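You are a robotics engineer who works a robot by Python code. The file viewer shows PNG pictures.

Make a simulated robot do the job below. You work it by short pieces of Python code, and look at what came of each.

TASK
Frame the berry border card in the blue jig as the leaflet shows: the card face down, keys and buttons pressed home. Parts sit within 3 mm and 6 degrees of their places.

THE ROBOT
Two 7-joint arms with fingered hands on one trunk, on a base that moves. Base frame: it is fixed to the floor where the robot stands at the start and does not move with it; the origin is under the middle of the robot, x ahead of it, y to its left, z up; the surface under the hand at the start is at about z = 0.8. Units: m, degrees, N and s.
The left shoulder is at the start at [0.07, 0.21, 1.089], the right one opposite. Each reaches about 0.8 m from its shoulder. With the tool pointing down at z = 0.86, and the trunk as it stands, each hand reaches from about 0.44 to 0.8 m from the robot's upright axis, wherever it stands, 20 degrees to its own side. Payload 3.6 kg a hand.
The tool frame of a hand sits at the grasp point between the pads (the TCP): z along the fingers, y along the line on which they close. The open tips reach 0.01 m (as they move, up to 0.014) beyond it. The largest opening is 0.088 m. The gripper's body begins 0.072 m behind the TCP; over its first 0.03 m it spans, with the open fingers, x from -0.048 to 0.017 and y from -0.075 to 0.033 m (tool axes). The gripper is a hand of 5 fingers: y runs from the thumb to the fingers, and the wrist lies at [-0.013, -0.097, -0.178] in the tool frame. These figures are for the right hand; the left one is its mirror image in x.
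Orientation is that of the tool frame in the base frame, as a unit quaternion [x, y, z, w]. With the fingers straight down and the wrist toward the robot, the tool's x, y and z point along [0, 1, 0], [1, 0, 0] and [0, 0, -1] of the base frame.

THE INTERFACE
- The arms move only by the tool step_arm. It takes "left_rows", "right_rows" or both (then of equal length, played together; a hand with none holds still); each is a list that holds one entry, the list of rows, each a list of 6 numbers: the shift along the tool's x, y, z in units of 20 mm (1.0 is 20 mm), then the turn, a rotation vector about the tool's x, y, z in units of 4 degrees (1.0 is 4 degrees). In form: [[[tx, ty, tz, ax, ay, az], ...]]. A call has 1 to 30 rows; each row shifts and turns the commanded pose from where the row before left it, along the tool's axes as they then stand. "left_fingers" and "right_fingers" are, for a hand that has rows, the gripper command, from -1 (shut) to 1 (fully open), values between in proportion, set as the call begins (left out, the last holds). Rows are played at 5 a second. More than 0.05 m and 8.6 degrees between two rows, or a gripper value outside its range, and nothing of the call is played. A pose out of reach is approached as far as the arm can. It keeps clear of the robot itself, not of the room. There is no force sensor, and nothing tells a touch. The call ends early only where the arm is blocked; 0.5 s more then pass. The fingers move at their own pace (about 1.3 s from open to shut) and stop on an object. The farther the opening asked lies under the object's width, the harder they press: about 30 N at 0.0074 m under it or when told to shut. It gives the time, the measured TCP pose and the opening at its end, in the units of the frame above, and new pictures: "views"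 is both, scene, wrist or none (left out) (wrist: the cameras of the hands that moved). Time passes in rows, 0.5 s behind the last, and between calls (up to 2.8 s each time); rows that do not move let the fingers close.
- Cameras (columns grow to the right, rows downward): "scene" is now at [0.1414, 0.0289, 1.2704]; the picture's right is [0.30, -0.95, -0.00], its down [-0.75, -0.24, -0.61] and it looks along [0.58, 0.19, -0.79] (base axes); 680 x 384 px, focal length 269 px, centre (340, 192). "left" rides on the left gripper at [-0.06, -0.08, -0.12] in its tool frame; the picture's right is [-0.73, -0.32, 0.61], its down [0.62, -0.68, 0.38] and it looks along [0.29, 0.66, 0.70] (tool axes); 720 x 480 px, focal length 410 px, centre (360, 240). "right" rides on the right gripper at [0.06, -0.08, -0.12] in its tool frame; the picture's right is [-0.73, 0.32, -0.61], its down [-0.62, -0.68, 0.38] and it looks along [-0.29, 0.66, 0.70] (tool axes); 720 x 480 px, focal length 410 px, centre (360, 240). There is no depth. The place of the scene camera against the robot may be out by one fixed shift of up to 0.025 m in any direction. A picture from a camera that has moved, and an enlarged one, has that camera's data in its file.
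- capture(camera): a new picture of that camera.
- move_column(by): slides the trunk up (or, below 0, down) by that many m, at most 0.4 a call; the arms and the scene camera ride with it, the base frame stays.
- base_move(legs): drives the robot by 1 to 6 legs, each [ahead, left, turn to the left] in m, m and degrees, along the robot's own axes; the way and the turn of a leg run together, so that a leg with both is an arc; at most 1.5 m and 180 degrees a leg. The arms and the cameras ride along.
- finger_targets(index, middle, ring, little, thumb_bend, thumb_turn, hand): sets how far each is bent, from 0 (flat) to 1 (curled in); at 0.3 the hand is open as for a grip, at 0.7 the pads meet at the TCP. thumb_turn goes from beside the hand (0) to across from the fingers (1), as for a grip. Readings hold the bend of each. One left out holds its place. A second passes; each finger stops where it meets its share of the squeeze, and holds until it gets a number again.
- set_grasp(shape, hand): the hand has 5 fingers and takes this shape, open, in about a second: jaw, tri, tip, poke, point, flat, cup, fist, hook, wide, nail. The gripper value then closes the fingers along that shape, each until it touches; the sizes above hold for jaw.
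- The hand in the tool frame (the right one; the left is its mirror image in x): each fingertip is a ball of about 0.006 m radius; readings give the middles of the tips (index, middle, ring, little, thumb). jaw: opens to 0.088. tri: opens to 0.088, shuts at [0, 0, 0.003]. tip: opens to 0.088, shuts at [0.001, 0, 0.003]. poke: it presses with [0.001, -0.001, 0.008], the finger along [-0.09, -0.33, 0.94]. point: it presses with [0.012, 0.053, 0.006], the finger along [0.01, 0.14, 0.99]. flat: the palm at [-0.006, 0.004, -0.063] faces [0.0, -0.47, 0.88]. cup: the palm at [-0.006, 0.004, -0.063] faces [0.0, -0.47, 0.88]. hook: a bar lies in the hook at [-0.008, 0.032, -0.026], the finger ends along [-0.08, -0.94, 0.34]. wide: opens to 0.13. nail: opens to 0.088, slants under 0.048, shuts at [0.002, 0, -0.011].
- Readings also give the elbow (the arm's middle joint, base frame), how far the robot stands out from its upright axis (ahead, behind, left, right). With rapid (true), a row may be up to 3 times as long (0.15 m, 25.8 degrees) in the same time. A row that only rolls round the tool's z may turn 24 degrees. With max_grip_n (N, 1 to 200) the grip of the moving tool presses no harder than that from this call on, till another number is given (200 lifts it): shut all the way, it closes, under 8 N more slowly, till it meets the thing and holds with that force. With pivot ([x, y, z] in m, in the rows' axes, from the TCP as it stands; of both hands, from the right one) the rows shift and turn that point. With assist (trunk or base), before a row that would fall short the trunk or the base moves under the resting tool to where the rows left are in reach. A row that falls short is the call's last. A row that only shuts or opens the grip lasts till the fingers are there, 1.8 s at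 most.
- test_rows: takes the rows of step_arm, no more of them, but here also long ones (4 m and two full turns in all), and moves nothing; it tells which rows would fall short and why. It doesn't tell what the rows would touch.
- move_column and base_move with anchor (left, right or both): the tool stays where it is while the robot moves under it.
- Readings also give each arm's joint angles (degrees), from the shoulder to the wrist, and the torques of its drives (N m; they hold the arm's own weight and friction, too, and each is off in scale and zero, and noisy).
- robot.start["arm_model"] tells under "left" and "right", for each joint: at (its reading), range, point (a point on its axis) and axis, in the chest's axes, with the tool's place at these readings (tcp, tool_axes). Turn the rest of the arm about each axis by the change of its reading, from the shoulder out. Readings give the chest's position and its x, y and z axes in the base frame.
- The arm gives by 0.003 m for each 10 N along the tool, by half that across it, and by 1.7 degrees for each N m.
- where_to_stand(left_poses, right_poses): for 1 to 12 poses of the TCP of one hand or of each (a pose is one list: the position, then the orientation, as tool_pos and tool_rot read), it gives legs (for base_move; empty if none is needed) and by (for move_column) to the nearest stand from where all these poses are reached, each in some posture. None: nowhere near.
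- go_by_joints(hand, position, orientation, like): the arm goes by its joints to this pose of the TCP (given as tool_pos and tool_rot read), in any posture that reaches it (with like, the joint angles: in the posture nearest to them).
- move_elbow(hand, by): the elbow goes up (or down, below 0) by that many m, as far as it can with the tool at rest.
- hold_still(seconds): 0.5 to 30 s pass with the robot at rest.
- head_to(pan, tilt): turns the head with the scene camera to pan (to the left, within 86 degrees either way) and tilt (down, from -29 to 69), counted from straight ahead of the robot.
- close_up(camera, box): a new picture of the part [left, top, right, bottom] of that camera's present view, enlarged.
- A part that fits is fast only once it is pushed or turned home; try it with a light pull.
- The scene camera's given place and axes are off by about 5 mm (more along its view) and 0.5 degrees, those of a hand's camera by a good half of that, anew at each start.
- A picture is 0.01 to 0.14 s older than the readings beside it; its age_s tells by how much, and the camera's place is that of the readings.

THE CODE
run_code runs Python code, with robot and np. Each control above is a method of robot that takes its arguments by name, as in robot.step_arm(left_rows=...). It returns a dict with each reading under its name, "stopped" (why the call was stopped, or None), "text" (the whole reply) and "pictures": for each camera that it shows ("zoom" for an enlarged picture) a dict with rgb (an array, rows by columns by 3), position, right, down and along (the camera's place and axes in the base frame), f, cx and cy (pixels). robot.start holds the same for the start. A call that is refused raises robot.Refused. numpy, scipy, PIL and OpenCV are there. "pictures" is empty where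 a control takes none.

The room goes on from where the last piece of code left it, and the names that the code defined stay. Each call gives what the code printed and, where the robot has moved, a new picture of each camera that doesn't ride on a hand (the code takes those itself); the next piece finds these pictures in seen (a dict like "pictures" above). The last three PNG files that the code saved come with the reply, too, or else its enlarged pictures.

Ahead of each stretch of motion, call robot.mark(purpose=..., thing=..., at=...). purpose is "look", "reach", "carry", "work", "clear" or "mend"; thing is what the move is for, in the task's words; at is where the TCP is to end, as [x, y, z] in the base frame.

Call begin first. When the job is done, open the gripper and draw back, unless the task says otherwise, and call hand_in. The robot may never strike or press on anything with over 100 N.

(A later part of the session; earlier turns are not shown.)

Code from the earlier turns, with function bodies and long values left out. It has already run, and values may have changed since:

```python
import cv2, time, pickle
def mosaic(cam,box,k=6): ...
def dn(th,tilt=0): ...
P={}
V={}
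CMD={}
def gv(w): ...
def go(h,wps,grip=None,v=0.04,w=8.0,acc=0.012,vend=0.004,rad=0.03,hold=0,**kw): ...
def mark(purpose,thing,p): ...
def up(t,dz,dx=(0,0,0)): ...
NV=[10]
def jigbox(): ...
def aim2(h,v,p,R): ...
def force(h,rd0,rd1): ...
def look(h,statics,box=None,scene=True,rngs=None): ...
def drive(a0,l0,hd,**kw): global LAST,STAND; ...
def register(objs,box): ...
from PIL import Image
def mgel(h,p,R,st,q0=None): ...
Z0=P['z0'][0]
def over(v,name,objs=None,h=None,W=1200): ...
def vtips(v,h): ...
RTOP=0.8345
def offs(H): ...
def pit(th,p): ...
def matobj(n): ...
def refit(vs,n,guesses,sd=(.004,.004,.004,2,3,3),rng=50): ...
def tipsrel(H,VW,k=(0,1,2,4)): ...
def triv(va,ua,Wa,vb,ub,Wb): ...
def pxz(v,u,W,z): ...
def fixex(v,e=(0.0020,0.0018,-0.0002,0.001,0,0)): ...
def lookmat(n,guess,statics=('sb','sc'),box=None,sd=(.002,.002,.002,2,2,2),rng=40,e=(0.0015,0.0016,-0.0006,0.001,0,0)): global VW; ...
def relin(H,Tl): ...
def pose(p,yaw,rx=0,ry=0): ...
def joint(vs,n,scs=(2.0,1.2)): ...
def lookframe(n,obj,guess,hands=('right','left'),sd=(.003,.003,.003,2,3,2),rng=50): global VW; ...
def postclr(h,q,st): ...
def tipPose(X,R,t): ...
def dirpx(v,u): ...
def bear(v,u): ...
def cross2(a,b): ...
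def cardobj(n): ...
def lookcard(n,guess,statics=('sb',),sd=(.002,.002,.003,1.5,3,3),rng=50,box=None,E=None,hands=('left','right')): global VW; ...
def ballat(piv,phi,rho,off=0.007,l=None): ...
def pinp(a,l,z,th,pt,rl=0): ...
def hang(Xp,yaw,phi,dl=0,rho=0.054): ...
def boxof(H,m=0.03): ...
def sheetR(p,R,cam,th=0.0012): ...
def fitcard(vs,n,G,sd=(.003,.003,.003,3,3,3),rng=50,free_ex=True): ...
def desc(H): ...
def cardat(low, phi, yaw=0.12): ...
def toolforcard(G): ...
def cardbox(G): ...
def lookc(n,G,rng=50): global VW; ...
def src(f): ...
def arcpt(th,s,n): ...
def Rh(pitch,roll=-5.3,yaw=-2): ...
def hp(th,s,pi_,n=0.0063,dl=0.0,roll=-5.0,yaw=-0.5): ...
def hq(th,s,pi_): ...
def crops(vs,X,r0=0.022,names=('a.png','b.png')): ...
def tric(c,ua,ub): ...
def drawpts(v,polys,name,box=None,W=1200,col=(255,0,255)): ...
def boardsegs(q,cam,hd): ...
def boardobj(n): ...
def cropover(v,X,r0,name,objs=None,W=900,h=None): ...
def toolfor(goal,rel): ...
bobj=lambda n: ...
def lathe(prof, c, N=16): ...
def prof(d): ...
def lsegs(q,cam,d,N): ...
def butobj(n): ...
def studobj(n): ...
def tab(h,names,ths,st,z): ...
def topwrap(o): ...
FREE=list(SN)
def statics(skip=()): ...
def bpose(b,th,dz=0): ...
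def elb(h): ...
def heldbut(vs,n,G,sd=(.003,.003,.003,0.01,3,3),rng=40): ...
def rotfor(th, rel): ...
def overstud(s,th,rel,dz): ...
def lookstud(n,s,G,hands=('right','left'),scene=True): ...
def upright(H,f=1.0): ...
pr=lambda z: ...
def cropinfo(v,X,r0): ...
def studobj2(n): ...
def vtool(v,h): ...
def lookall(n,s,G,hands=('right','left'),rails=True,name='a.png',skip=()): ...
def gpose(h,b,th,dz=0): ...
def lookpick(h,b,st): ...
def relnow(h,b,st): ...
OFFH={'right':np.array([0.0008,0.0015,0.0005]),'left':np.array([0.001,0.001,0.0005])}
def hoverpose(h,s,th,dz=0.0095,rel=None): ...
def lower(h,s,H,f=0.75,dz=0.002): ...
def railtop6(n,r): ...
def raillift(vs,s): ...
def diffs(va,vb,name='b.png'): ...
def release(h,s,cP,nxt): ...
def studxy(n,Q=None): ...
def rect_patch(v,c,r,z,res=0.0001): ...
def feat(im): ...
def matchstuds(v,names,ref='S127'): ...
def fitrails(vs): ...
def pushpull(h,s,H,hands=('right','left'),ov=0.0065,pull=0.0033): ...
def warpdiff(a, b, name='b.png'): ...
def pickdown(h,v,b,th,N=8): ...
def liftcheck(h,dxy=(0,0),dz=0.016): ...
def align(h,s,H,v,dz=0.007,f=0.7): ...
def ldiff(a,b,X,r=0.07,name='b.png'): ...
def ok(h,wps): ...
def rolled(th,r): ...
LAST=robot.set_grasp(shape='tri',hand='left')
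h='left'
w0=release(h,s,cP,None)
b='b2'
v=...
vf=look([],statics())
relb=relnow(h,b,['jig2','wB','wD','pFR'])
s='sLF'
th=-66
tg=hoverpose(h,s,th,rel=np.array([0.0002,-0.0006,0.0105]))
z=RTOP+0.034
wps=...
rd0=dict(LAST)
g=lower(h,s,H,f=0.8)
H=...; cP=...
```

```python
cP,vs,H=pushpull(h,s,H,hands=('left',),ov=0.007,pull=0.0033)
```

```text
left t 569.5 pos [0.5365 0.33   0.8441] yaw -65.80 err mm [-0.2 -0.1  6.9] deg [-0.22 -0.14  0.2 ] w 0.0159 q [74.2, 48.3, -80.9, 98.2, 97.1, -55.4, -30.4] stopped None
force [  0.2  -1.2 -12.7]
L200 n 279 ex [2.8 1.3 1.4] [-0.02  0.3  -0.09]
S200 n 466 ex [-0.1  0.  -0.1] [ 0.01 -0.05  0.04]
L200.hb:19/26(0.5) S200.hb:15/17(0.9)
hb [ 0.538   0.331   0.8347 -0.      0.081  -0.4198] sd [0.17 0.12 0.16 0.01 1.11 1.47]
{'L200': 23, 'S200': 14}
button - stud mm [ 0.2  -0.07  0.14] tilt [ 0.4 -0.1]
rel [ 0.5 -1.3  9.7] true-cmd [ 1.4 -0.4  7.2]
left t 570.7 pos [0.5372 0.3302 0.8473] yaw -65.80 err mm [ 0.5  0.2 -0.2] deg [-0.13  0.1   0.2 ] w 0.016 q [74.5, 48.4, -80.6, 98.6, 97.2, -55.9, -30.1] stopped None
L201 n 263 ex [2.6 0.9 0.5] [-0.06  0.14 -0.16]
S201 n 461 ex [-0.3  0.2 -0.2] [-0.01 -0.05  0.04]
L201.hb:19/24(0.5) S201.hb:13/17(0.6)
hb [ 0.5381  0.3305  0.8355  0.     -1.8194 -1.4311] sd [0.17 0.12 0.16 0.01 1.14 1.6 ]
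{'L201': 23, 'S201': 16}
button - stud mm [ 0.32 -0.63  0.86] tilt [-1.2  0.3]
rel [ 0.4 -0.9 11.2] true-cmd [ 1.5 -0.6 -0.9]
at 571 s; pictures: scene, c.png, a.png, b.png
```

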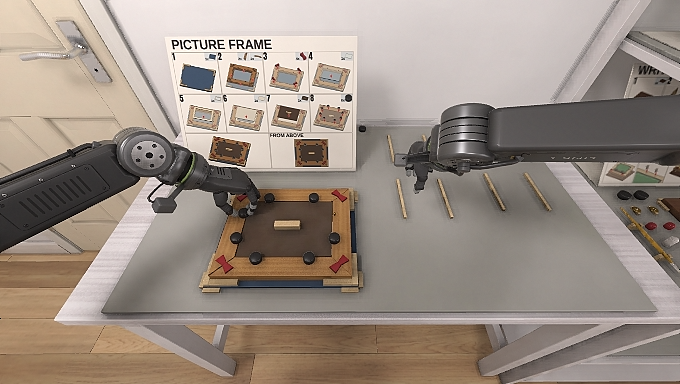

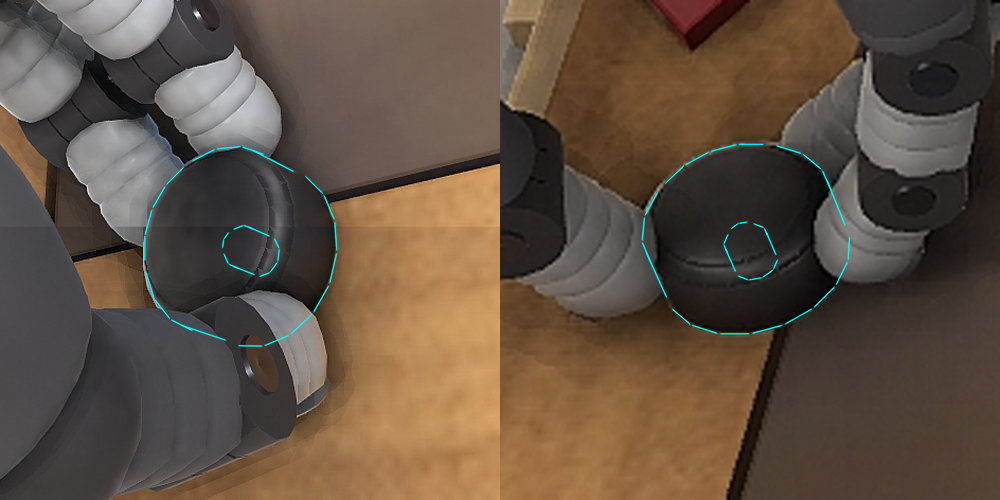

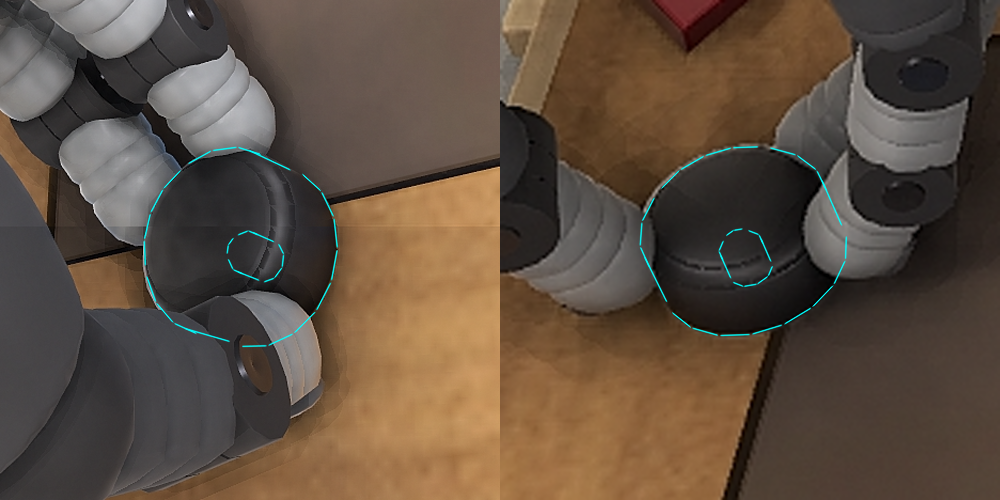

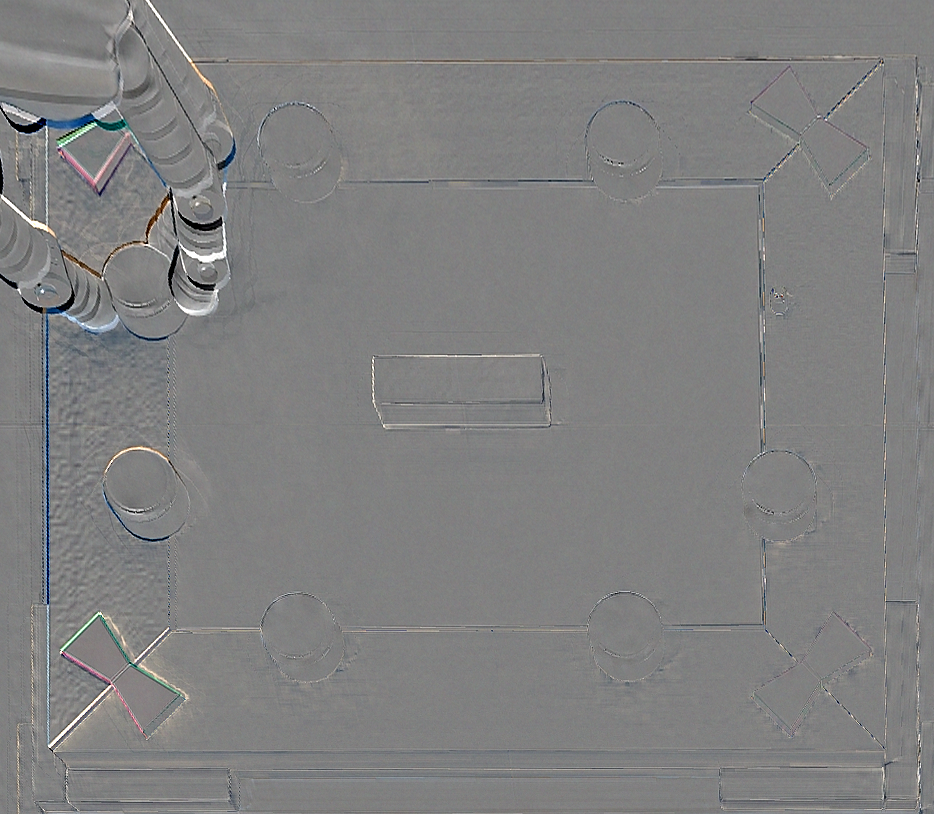

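```python
w0=release(h,s,cP,None)
wps=[w0,(np.array([0.47,0.40,0.91]),dn(-64)),(np.array([0.385,0.445,0.945]),dn(-62))]
mark('clear','button',wps[-1][0])
if ok(h,wps): go(h,wps,v=0.04,rad=0.04)
vf=look(['left'],statics()); fitrails(vf); matchstuds(vf[1],FREE,ref='S156'); Image.fromarray(V[vf[1]]['rgb']).save('b.png'); warpdiff('S196',vf[1],'c.png'); SPRE=vf[1]
for st in [(0.125,0.135,8.07,0),(0.125,0.147,8.07,0),(0.135,0.13,8.07,0)]:
    R=rolled(0,-30); print(st,[round(mgel('right',np.r_[P['b6'][:2],Z0+0.0075+dz]-R@[0,0,0.003],R,st)[0]) for dz in (0,0.03)],[round(mgel('right',np.r_[P['sRF'],RTOP+0.01],rolled(th_,-30),st)[0]) for th_ in (0,15,30,45)])
```

```text
left t 571.5 pos [0.5371 0.3298 0.8448] yaw -65.80 err mm [ 0.4 -0.2  3.6] deg [-0.23 -0.02  0.2 ] w 0.0161 q [74.1, 48.4, -80.6, 98.4, 97.1, -55.6, -30.3] stopped None
left t 572.7 pos [0.5372 0.3295 0.8453] yaw -65.80 err mm [ 0.5 -0.5  0.3] deg [-0.13  0.1   0.2 ] w 0.0331 q [74.2, 48.4, -80.6, 98.4, 97.0, -55.8, -30.2] stopped None
every row is in reach
left t 575.1 pos [0.3843 0.4445 0.9455] yaw -61.78 err mm [-0.7 -0.5  0.5] deg [-0.11 -0.01  0.22] w 0.0344 q [76.4, 86.3, -69.4, 126.0, 113.2, -64.4, -33.8] stopped None
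L202 n 368 ex [0.1 1.4 0.4] [-0.05 -0.11 -0.01]
S202 n 504 ex [-0.5  0.  -0.1] [-0.   -0.05  0.05]
rails moved [[-0.0, -0.1, -0.1], [-0.0, -0.0, 0.0], [0.1, 0.0, -0.0], [-0.0, -0.0, -0.0]]
{'pRN': [-0.6, 0.3, 0.3], 'pFR': [0.4, 0.3, 0.2], 'pFL': [0.9, 0.6, -0.4], 'pNL': [-0.0, -0.1, 0.4], 'pNR': [-0.1, -0.1, 0.2], 'pLN': [0.4, 0.0, 0.4], 'pLF': [0.5, 0.1, 0.1]}
sRF [0.1 0. ] 0.93; 
(0.125, 0.135, 8.07, 0) [26, 29] [5, 8, 14, 22]
(0.125, 0.147, 8.07, 0) [24, 27] [4, 8, 14, 21]
(0.135, 0.13, 8.07, 0) [32, 34] [3, 7, 13, 20]
at 575 s; pictures: scene, b.png, c.png
```

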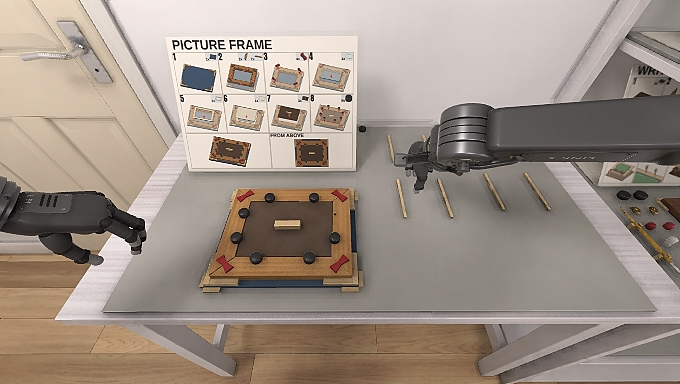

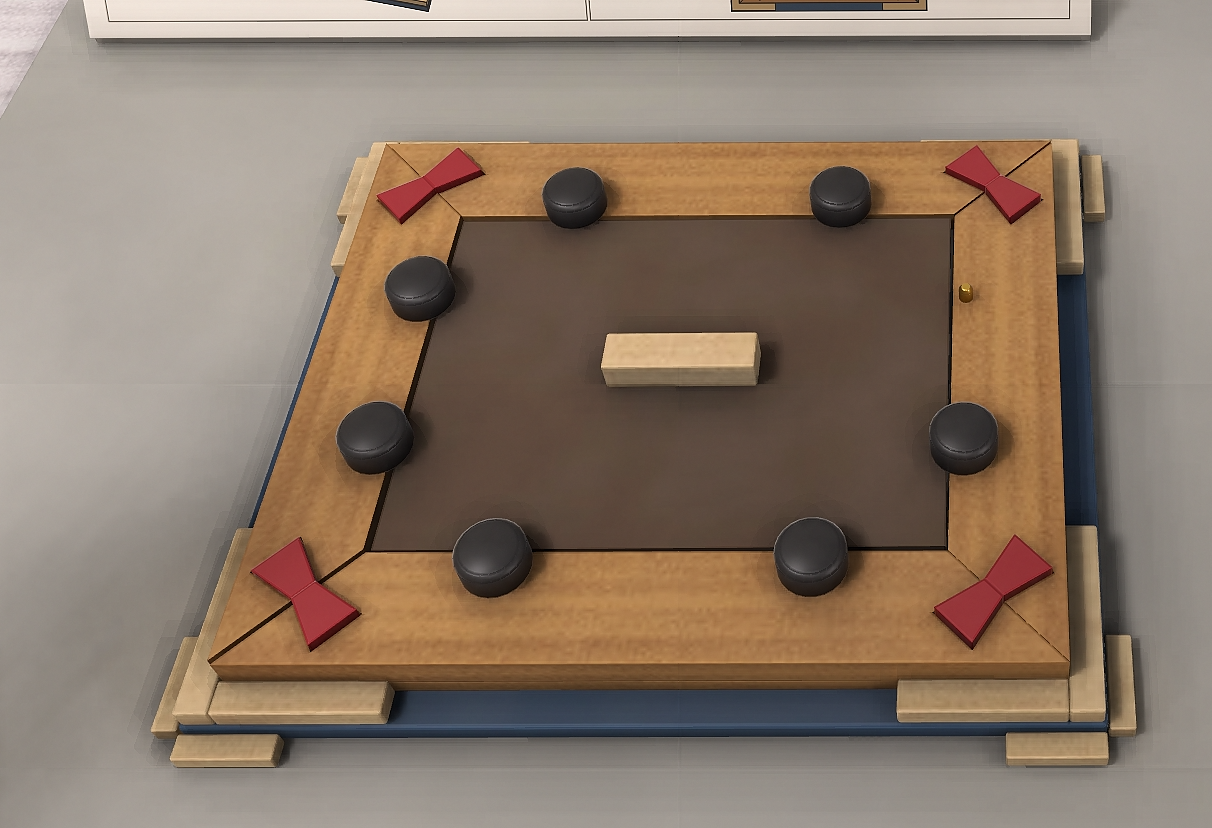

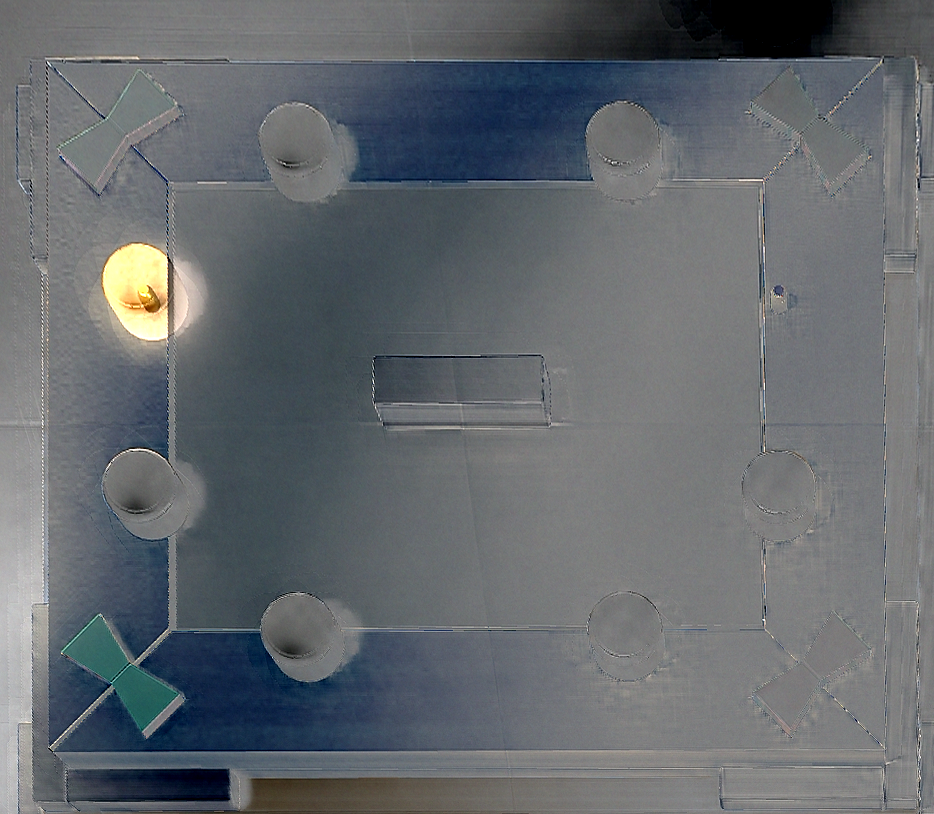

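```python
h='right'; b='b6'
def rpose(b,th,r,dz=0):
    R=rolled(th,r); return np.r_[P[b][:2],Z0+0.0072+dz]-R@np.array([0.001,-0.0005,0.003]),R
mark('reach','button',rpose(b,0,-30)[0])
drive(0.122,0.138,8.07)
vreg=register(statics()+['b6'],jigbox()+[[0.89,0.04,0.81]]); elb('right'); elb('left')
LAST=robot.set_grasp(shape='tip',hand='right'); print(LAST['right_fingertips'])
over(vreg,'a.png')
```

```text
drive None [0.1214 0.1376 8.0704] [0.564, 0.267, 0.581, 0.529]
left t 576.6 pos [0.4624 0.4449 0.9447] yaw -62.04 err mm [0. 0. 0.] deg [0. 0. 0.] w 0.0344 q [76.4, 86.3, -69.4, 126.0, 113.3, -64.5, -33.8] stopped None
right t 576.6 pos [ 0.658  -0.0191  0.8887] yaw 0.24 err mm [0. 0. 0.] deg [0. 0. 0.] w 0.034 q [114.7, 57.3, -123.9, 121.8, -124.3, 62.6, -96.6] stopped None
S203.jig2:150/194(0.7) S203.wA:44/49(0.2) S203.wB:47/53(0.1) S203.wC:59/65(0.2) S203.wD:48/56(0.2) S203.sRF:2/2(0.5) S203.pRN:15/15(0.6) S203.pFR:21/21(0.3) S203.pFL:20/20(0.3) S203.pNL:16/16(0.7) S203.pNR:12/12(0.4) S203.pLN:19/19(0.5) S203.pLF:19/19(0.2) S203.b6:15/15(0.2)
g [-1.81 -0.83 -0.24] [ 0.01 -0.08 -0.01]
right elbow [ 0.427 -0.28   1.156] shelf clearance 0.14
left elbow [0.162 0.663 1.088] shelf clearance 1.095
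[[0.0004, 0.0469, 0.0035], [-0.0087, -0.0019, -0.0358], [-0.0207, -0.0063, -0.047], [-0.0302, -0.0066, -0.0526], [0.0001, -0.0501, 0.0012]]
at 577 s; pictures: scene, a.png
```

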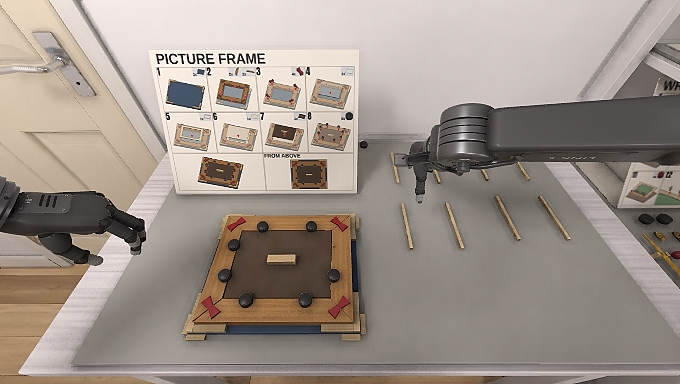

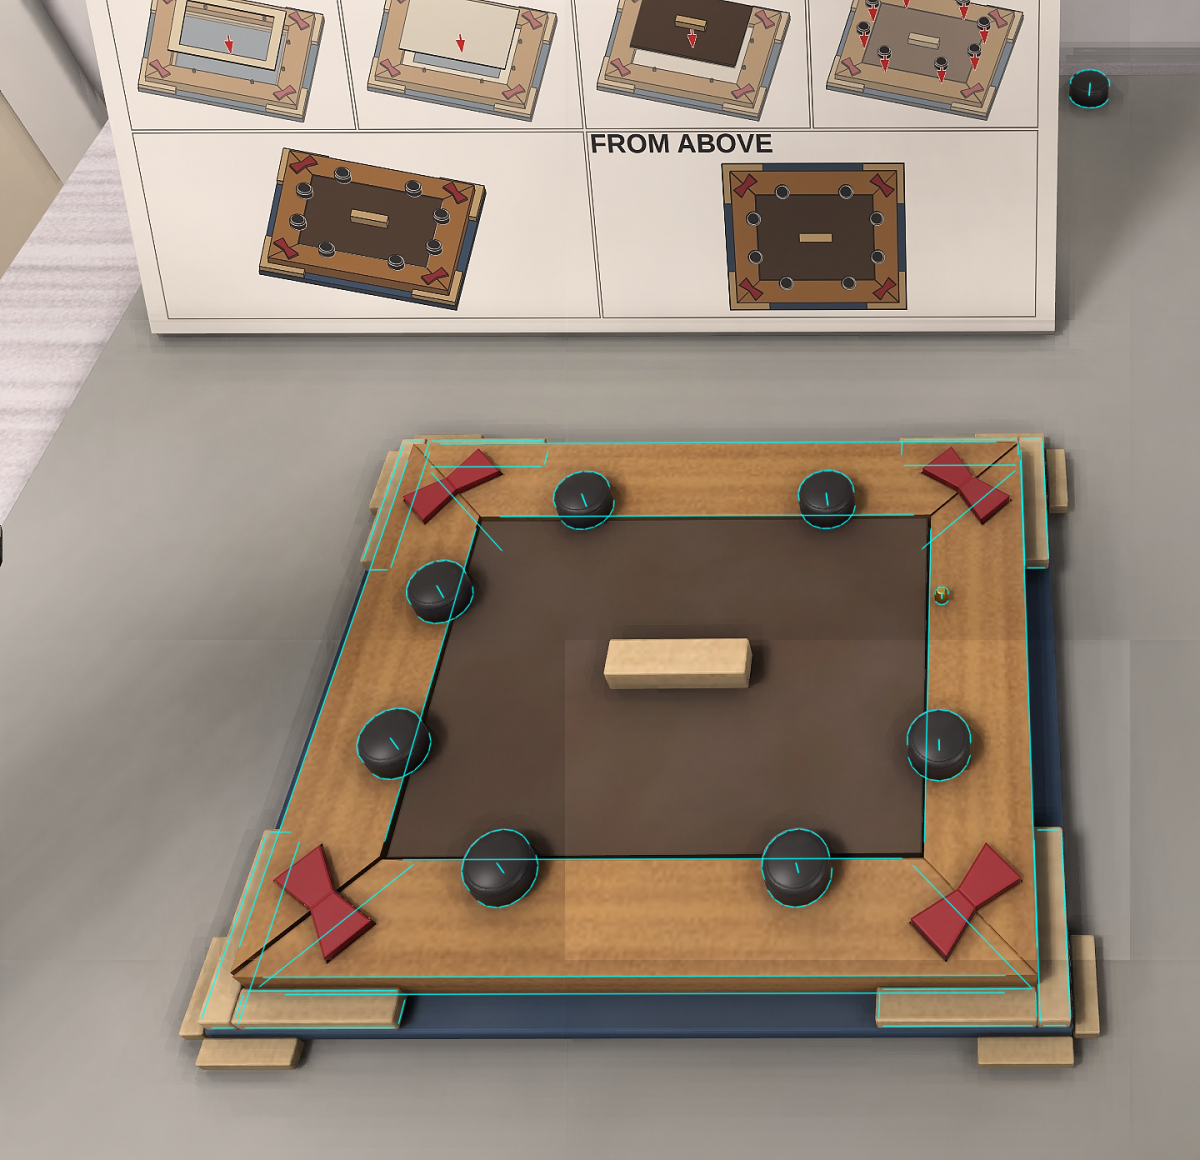

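```python
tg=rpose(b,0,-30,0.016); tg=(tg[0]-[0.0005,0.002,0.0008],tg[1])
wps=[(np.array([0.77,0.015,0.875]),rolled(0,-24)),up(tg,0.014,(-0.012,-0.014,0)),tg]
if ok(h,wps+[up(tg,-0.017)]):
    go(h,wps,grip=gv(0.034),v=0.03,rad=0.04); elb(h)
    v=lookpick(h,b,['b6'])
    Image.fromarray(mosaic('scene',[320,70,470,180],6)['rgb']).save('b.png')
    print(((vtips(v,h)-np.r_[P[b][:2],Z0])*1000).round(1))
```

```text
every row is in reach
right t 580.2 pos [0.8738 0.061  0.8337] yaw -0.06 err mm [-0.5 -0.7  0.6] deg [ 0.28 -0.05 -0.06] w 0.033 q [84.5, 29.3, -102.9, 49.5, -75.1, 29.0, -147.3] stopped None
right elbow [ 0.51  -0.147  1.06 ] shelf clearance 0.273
R204.b6:29/30(0.3)
ex [2.8 2.1 0.1] [-0.06  0.1   0.04] sd [0.34 0.27 0.4 ]
tool-button [ 0.4 -3.4 27.2] true-cmd [0.4 1.  2.7]
[[ 23.2  -0.9  23.7]
 [ -2.1 -29.4  56.4]
 [ -5.9 -44.3  56. ]
 [ -6.3 -55.8  57.6]
 [-24.   -2.3  25.7]]
at 580 s; pictures: scene, a.png, b.png
```

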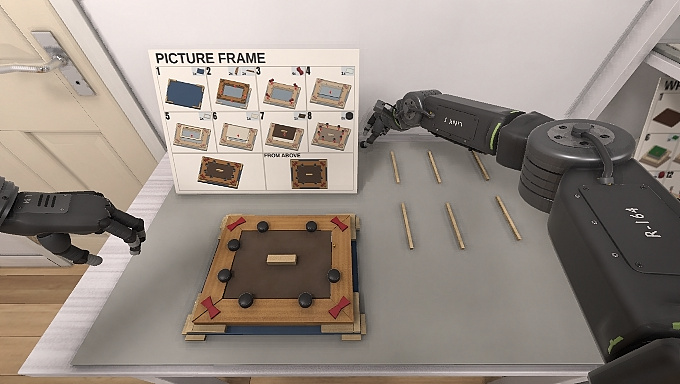

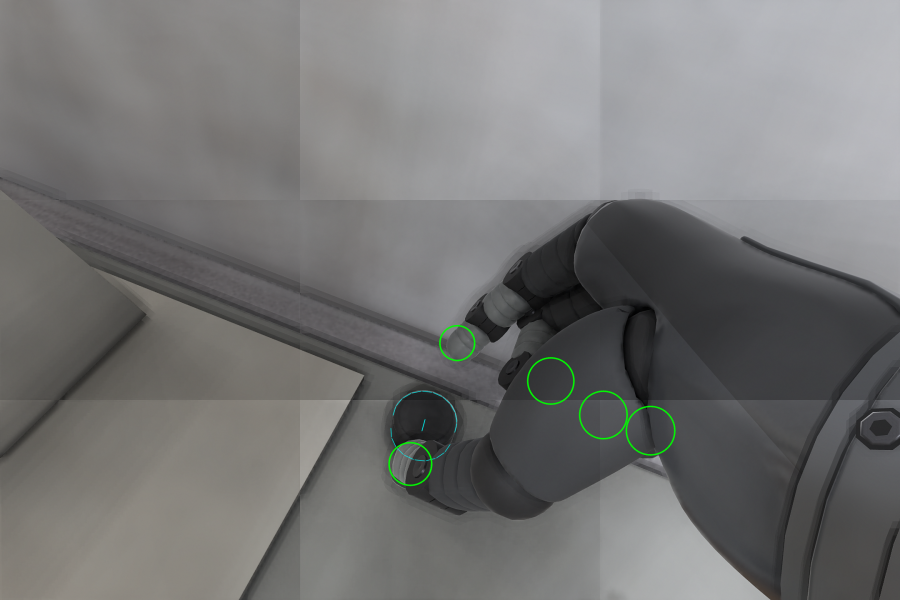

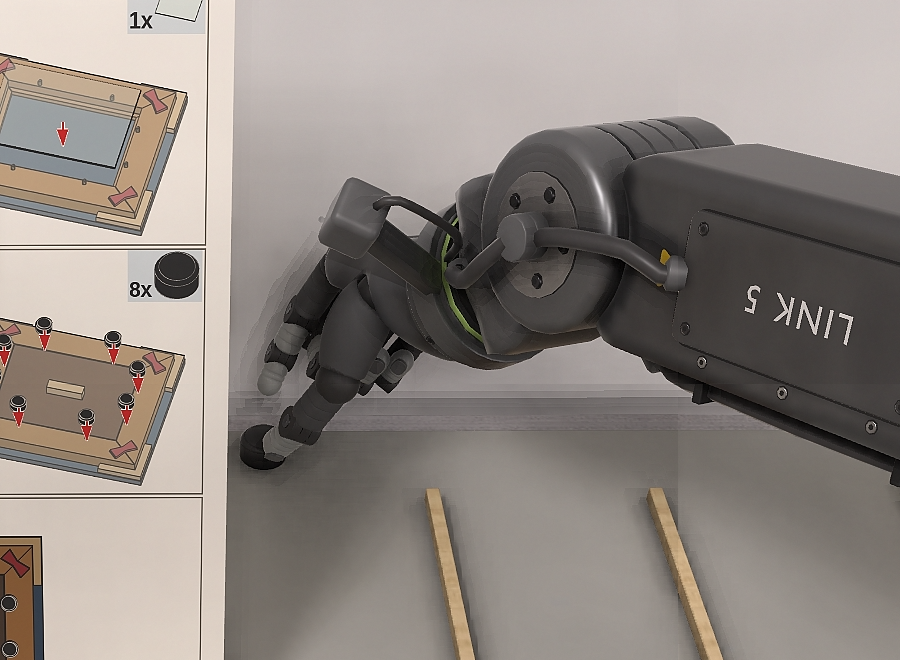

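```python
R=rolled(0,-30); gp=aim2(h,v,np.r_[P[b][:2]+[0.0003,0],P[b][2]+0.0072]-R@np.array([0.0005,0,0.0027]),R); print(gp[0]-CMD[h][0])
go(h,[gp],v=0.006,vend=0.003)
v=lookpick(h,b,['b6']); print(((vtips(v,h)-P[b][:3])*1000).round(1))
p_,R_=vtool(v,h); print(((p_+R_@np.array([0.0005,0,0.0027])-P[b][:3])*1000).round(1))
a=cropover(v,P[b][:3]+[0,0,0.005],0.04,None,['b6'],W=700); c_=mosaic('scene',[345,120,395,160],6)['rgb']
Image.fromarray(np.hstack([a,cv2.resize(c_,(875,700),interpolation=cv2.INTER_CUBIC)])).save('a.png')
```

```text
[-0.0001  0.0016 -0.0185]
right t 581.4 pos [0.8724 0.0628 0.8194] yaw -0.06 err mm [-1.8 -0.5  4.7] deg [-0.07 -0.01 -0.06] w 0.0335 q [82.1, 28.0, -101.8, 47.0, -74.4, 28.1, -149.6] stopped None
R205.b6:35/40(0.8)
ex [ 4.   1.3 -0.3] [-0.08  0.09  0.03] sd [0.27 0.25 0.29]
tool-button [ 1.1 -2.4 10.5] true-cmd [1.2 0.4 4.5]
[[ 23.9   0.1   7.6]
 [ -1.4 -28.4  40.3]
 [ -5.2 -43.3  39.8]
 [ -5.6 -54.9  41.5]
 [-22.9  -0.1  10. ]]
[ 1.1 -0.6  9. ]
at 581 s; pictures: scene, a.png
```

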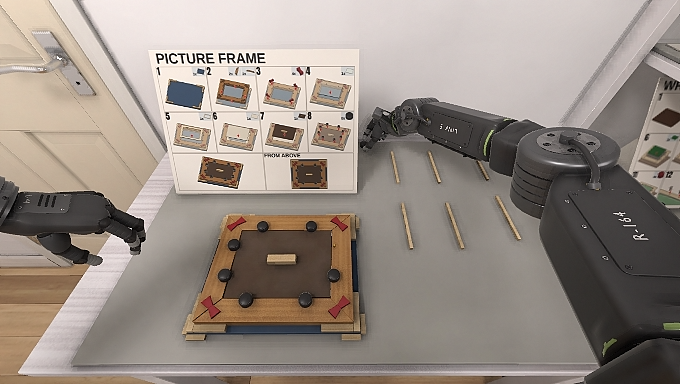

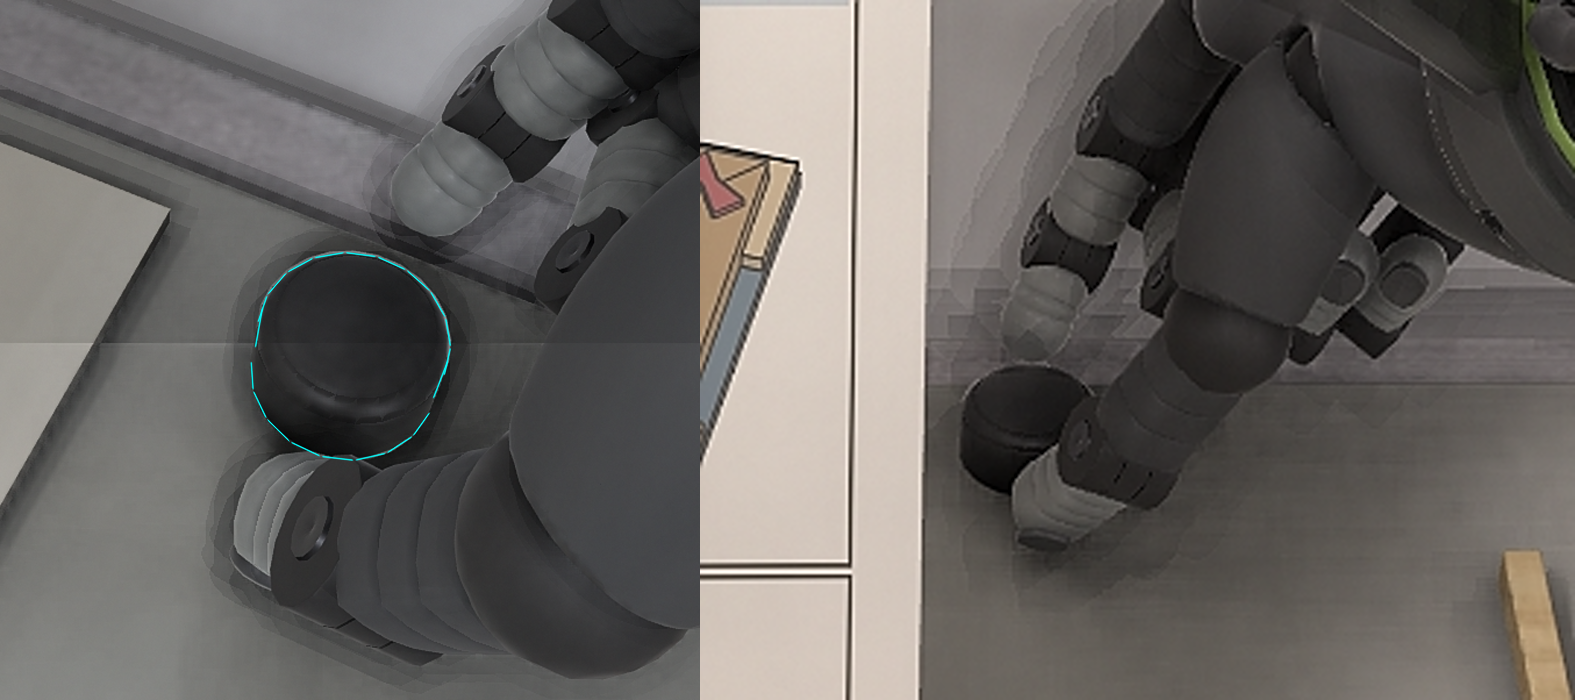

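```python
go(h,[up(CMD[h],0.0004,(0,0.0004,0))],grip=-1,v=0.002,hold=4,max_grip_n=8); print(LAST['right_fingertips'])
relb=relnow(h,b,[])
p_,R_=vtool('R%d'%NV[0],h); print(((vtips('R%d'%NV[0],h)-P['hb'][:3])*1000).round(1)[[0,4]])
```

```text
right t 583.5 pos [0.8723 0.0626 0.8203] yaw 0.08 err mm [-1.9 -1.1  5.2] deg [0.21 0.17 0.08] w 0.0134 q [82.1, 27.8, -101.6, 46.7, -74.1, 28.5, -149.9] stopped None
[[0.0015, 0.015, 0.0025], [-0.0083, -0.003, -0.04], [-0.0202, -0.0062, -0.0468], [-0.0309, -0.0067, -0.0518], [0.0021, -0.0165, 0.0038]]
R206.hb:28/30(0.3)
hb [ 0.8735  0.0666  0.8082 -0.      0.8649  0.0141] sd [0.26 0.08 0.37 0.01 0.66 1.35]
rel [-3.7  0.5 11. ] tool z 10.9
[[ 14.5   0.2   9.9]
 [-17.    1.4   9.2]]
at 583 s; pictures: scene, b.png
```

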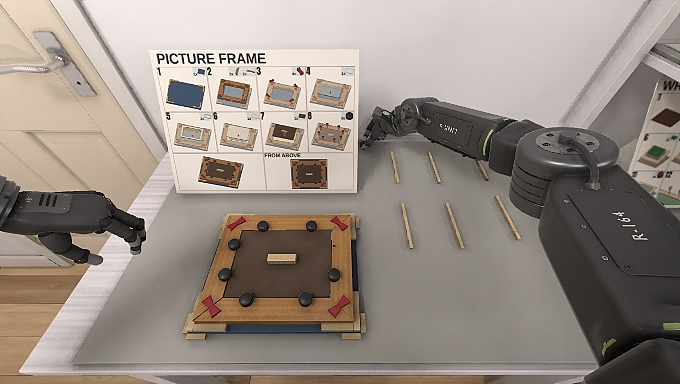

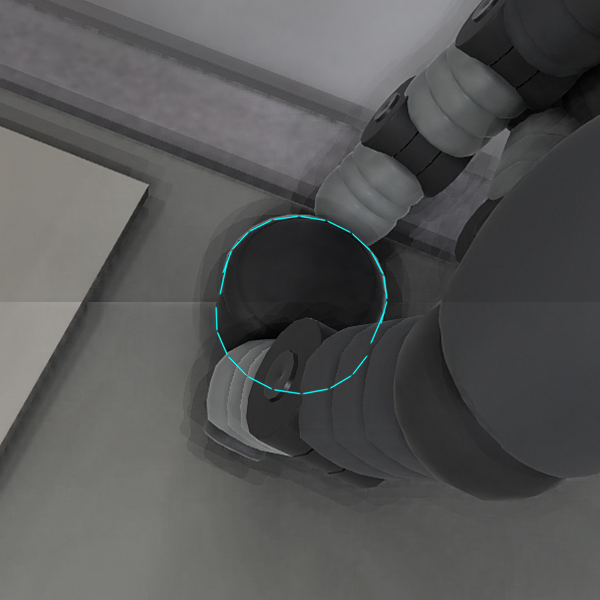

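```python
mark('carry','button',np.r_[studxy('sRF'),RTOP+0.011])
go(h,[up(CMD[h],0.011,(-0.002,-0.001,0))],v=0.004,vend=0.003)
vs=look([h],[],scene=False); v=vs[0]; P['ex_'+v]=P['ex_R206'].copy(); p_,R_=vtool(v,h)
H=heldbut(vs,'hb',(p_+R_@relb[0],R_@relb[1]),sd=(.002,.002,.002,.01,5,5)); print('rel',(R_.T@(H[0]-p_)*1000).round(1),'h',(H[0][2]-Z0)*1000); print(((vtips(v,h)-H[0])*1000).round(1)[[0,4]])
a=cropover(v,H[0]+[0,0,0.005],0.04,None,['hb'],W=700); c_=mosaic('scene',[345,120,395,160],6)['rgb']
Image.fromarray(np.hstack([a,cv2.resize(c_,(875,700),interpolation=cv2.INTER_CUBIC)])).save('a.png')
```

```text
right t 585.3 pos [0.8704 0.0629 0.8282] yaw -0.00 err mm [-1.8  0.3  2.1] deg [ 0.02 -0.12 -0.  ] w 0.0123 q [83.9, 29.4, -103.3, 50.3, -76.1, 28.0, -146.2] stopped None
R207.hb:30/31(0.5)
hb [ 0.8724  0.0654  0.8173  0.0085 -0.7899  1.5359] sd [0.28 0.08 0.37 0.01 0.71 1.7 ]
rel [-4.9  2.3 10.8] h 8.706178782795782
[[ 13.4   0.1   8.6]
 [-15.2   0.4   9. ]]
at 585 s; pictures: scene, a.png
```

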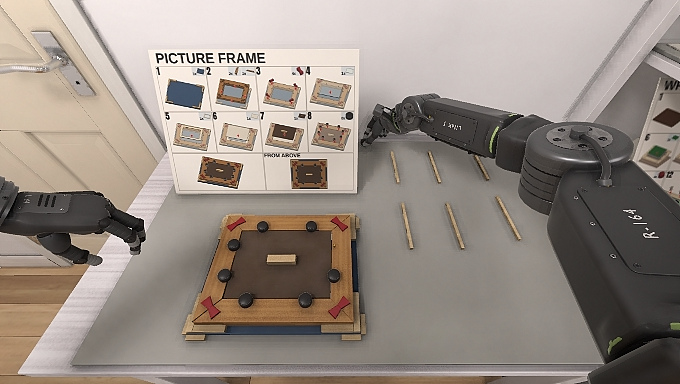

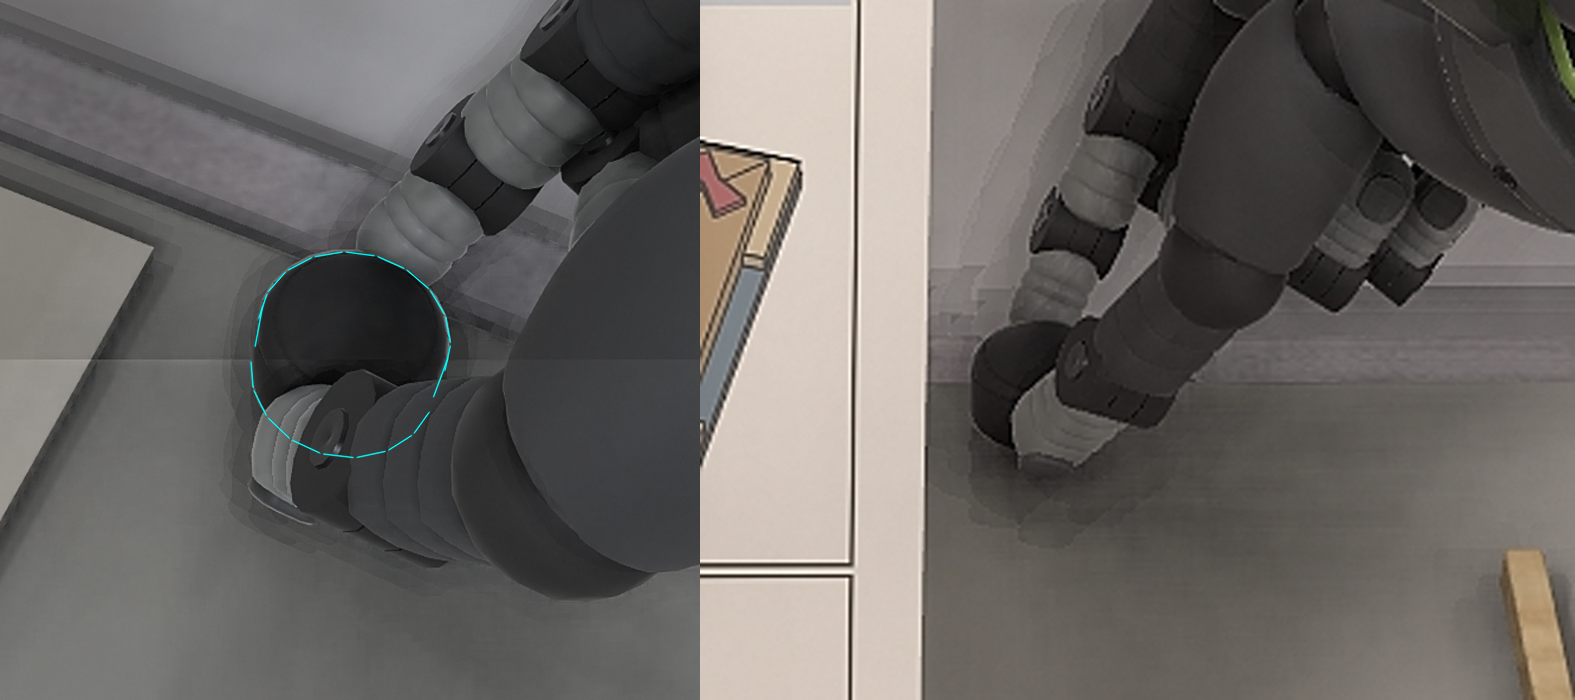

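```python
relb=(R_.T@(H[0]-p_),R_.T@H[1]); s='sRF'; R=rolled(40,-30)
tg=(np.r_[studxy(s),RTOP+0.0095]-R@relb[0]-np.array([0.0005,0.0008,0.001]),R)
w1=[(np.array([0.82,0.04,0.84]),rolled(0,-30)),(np.array([0.70,0.03,0.852]),rolled(10,-30))]
w2=[(np.array([0.60,0.06,RTOP+0.032]),rolled(30,-30)),up(tg,0.008,(0.005,-0.008,0)),tg]
if ok(h,w1+w2):
    go(h,w1,v=0.03,vend=0.015,rad=0.04); print(LAST['right_width']); assert LAST['right_width']>0.007
    go(h,w2,v=0.03,rad=0.04); print(LAST['right_width']); elb(h)
    vs,H=lookall('hb',s,(np.r_[studxy(s),RTOP+0.0095],np.eye(3)),rails=False,skip=(s,)); over(vs[0],'b.png')
```

```text
every row is in reach
right t 587.2 pos [0.6989 0.0308 0.8523] yaw 9.85 err mm [-1.1  0.8  0.3] deg [ 0.01 -0.13 -0.15] w 0.0132 q [99.7, 58.9, -119.2, 104.7, -107.7, 23.4, -113.9] stopped None
0.0132
right t 589.7 pos [0.5365 0.1408 0.8565] yaw 39.63 err mm [0.4 1.1 1.7] deg [ 0.05 -0.18 -0.37] w 0.0134 q [99.4, 53.5, -118.5, 126.2, -111.9, 24.3, -118.5] stopped None
0.0134
right elbow [ 0.452 -0.265  1.105] shelf clearance 0.155
R208 n 354 ex [2.4 0.7 0.5] [-0.02  0.14 -0.13]
L208 n 421 ex [2.5 0.7 0.4] [ 0.1   0.15 -0.01]
S208 n 476 ex [ 0.7  0.1 -0.3] [-0.02 -0.06 -0.03]
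R208.hb:26/28(0.5) L208.hb:17/19(0.3) S208.hb:17/19(0.7)
hb [ 0.5374  0.1447  0.8447 -0.     -0.0326 -0.6905] sd [0.08 0.08 0.08 0.01 0.83 0.88]
{'R208': 28, 'L208': 18, 'S208': 19}
button - stud mm [-0.21  1.72 10.19] tilt [ 0.6 -1.7]
rel [-5.3  2.7 11.6] true-cmd [-0.1  2.2  2.5]
at 590 s; pictures: scene, a.png, b.png
```

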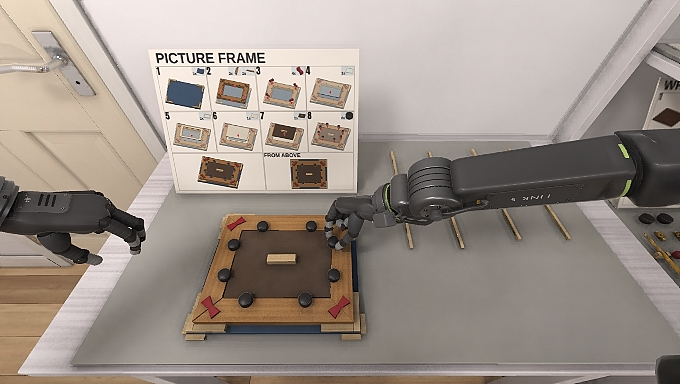

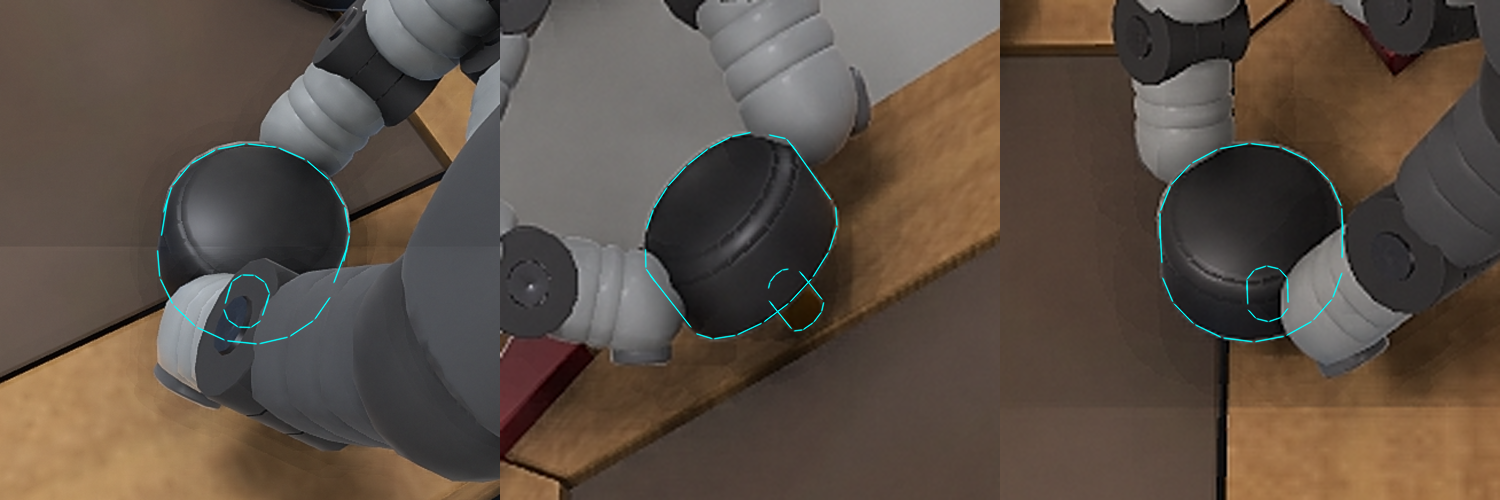

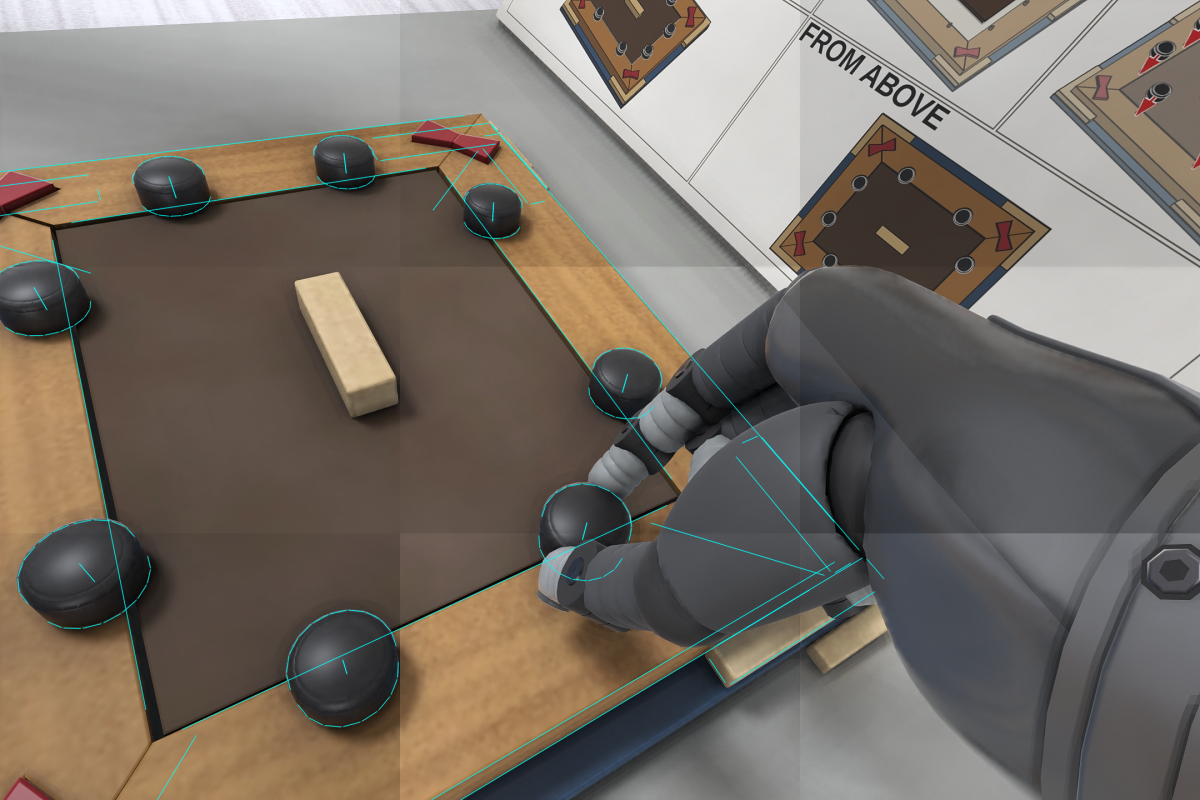

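```python
go(h,[up(CMD[h],0.0072-(H[0][2]-RTOP),np.r_[(studxy(s)-H[0][:2])*0.7,0])],v=0.002,vend=0.002)
vs,H=lookall('hb',s,(np.r_[studxy(s),RTOP+0.007],H[1]),rails=False,skip=(s,))
```

```text
right t 590.7 pos [0.5354 0.1398 0.8529] yaw 39.48 err mm [-0.9  1.2  1.1] deg [ 0.27 -0.19 -0.52] w 0.0134 q [98.8, 53.8, -118.6, 126.1, -112.6, 24.1, -118.5] stopped None
R209 n 338 ex [2.2 1.4 1.4] [-0.03  0.06 -0.  ]
L209 n 419 ex [2.5 0.8 0.4] [ 0.1   0.14 -0.  ]
S209 n 469 ex [ 0.7  0.1 -0.4] [-0.02 -0.06 -0.03]
R209.hb:25/28(0.5) L209.hb:18/20(0.3) S209.hb:17/19(0.7)
hb [ 0.5367  0.1435  0.8414 -0.     -0.2126 -2.1772] sd [0.08 0.08 0.08 0.01 0.84 0.85]
{'R209': 26, 'L209': 19, 'S209': 17}
button - stud mm [-0.84  0.49  6.86] tilt [-0.1 -2.7]
rel [-5.3  2.8 11.6] true-cmd [-0.9  2.2  2.2]
at 591 s; pictures: scene, a.png
```

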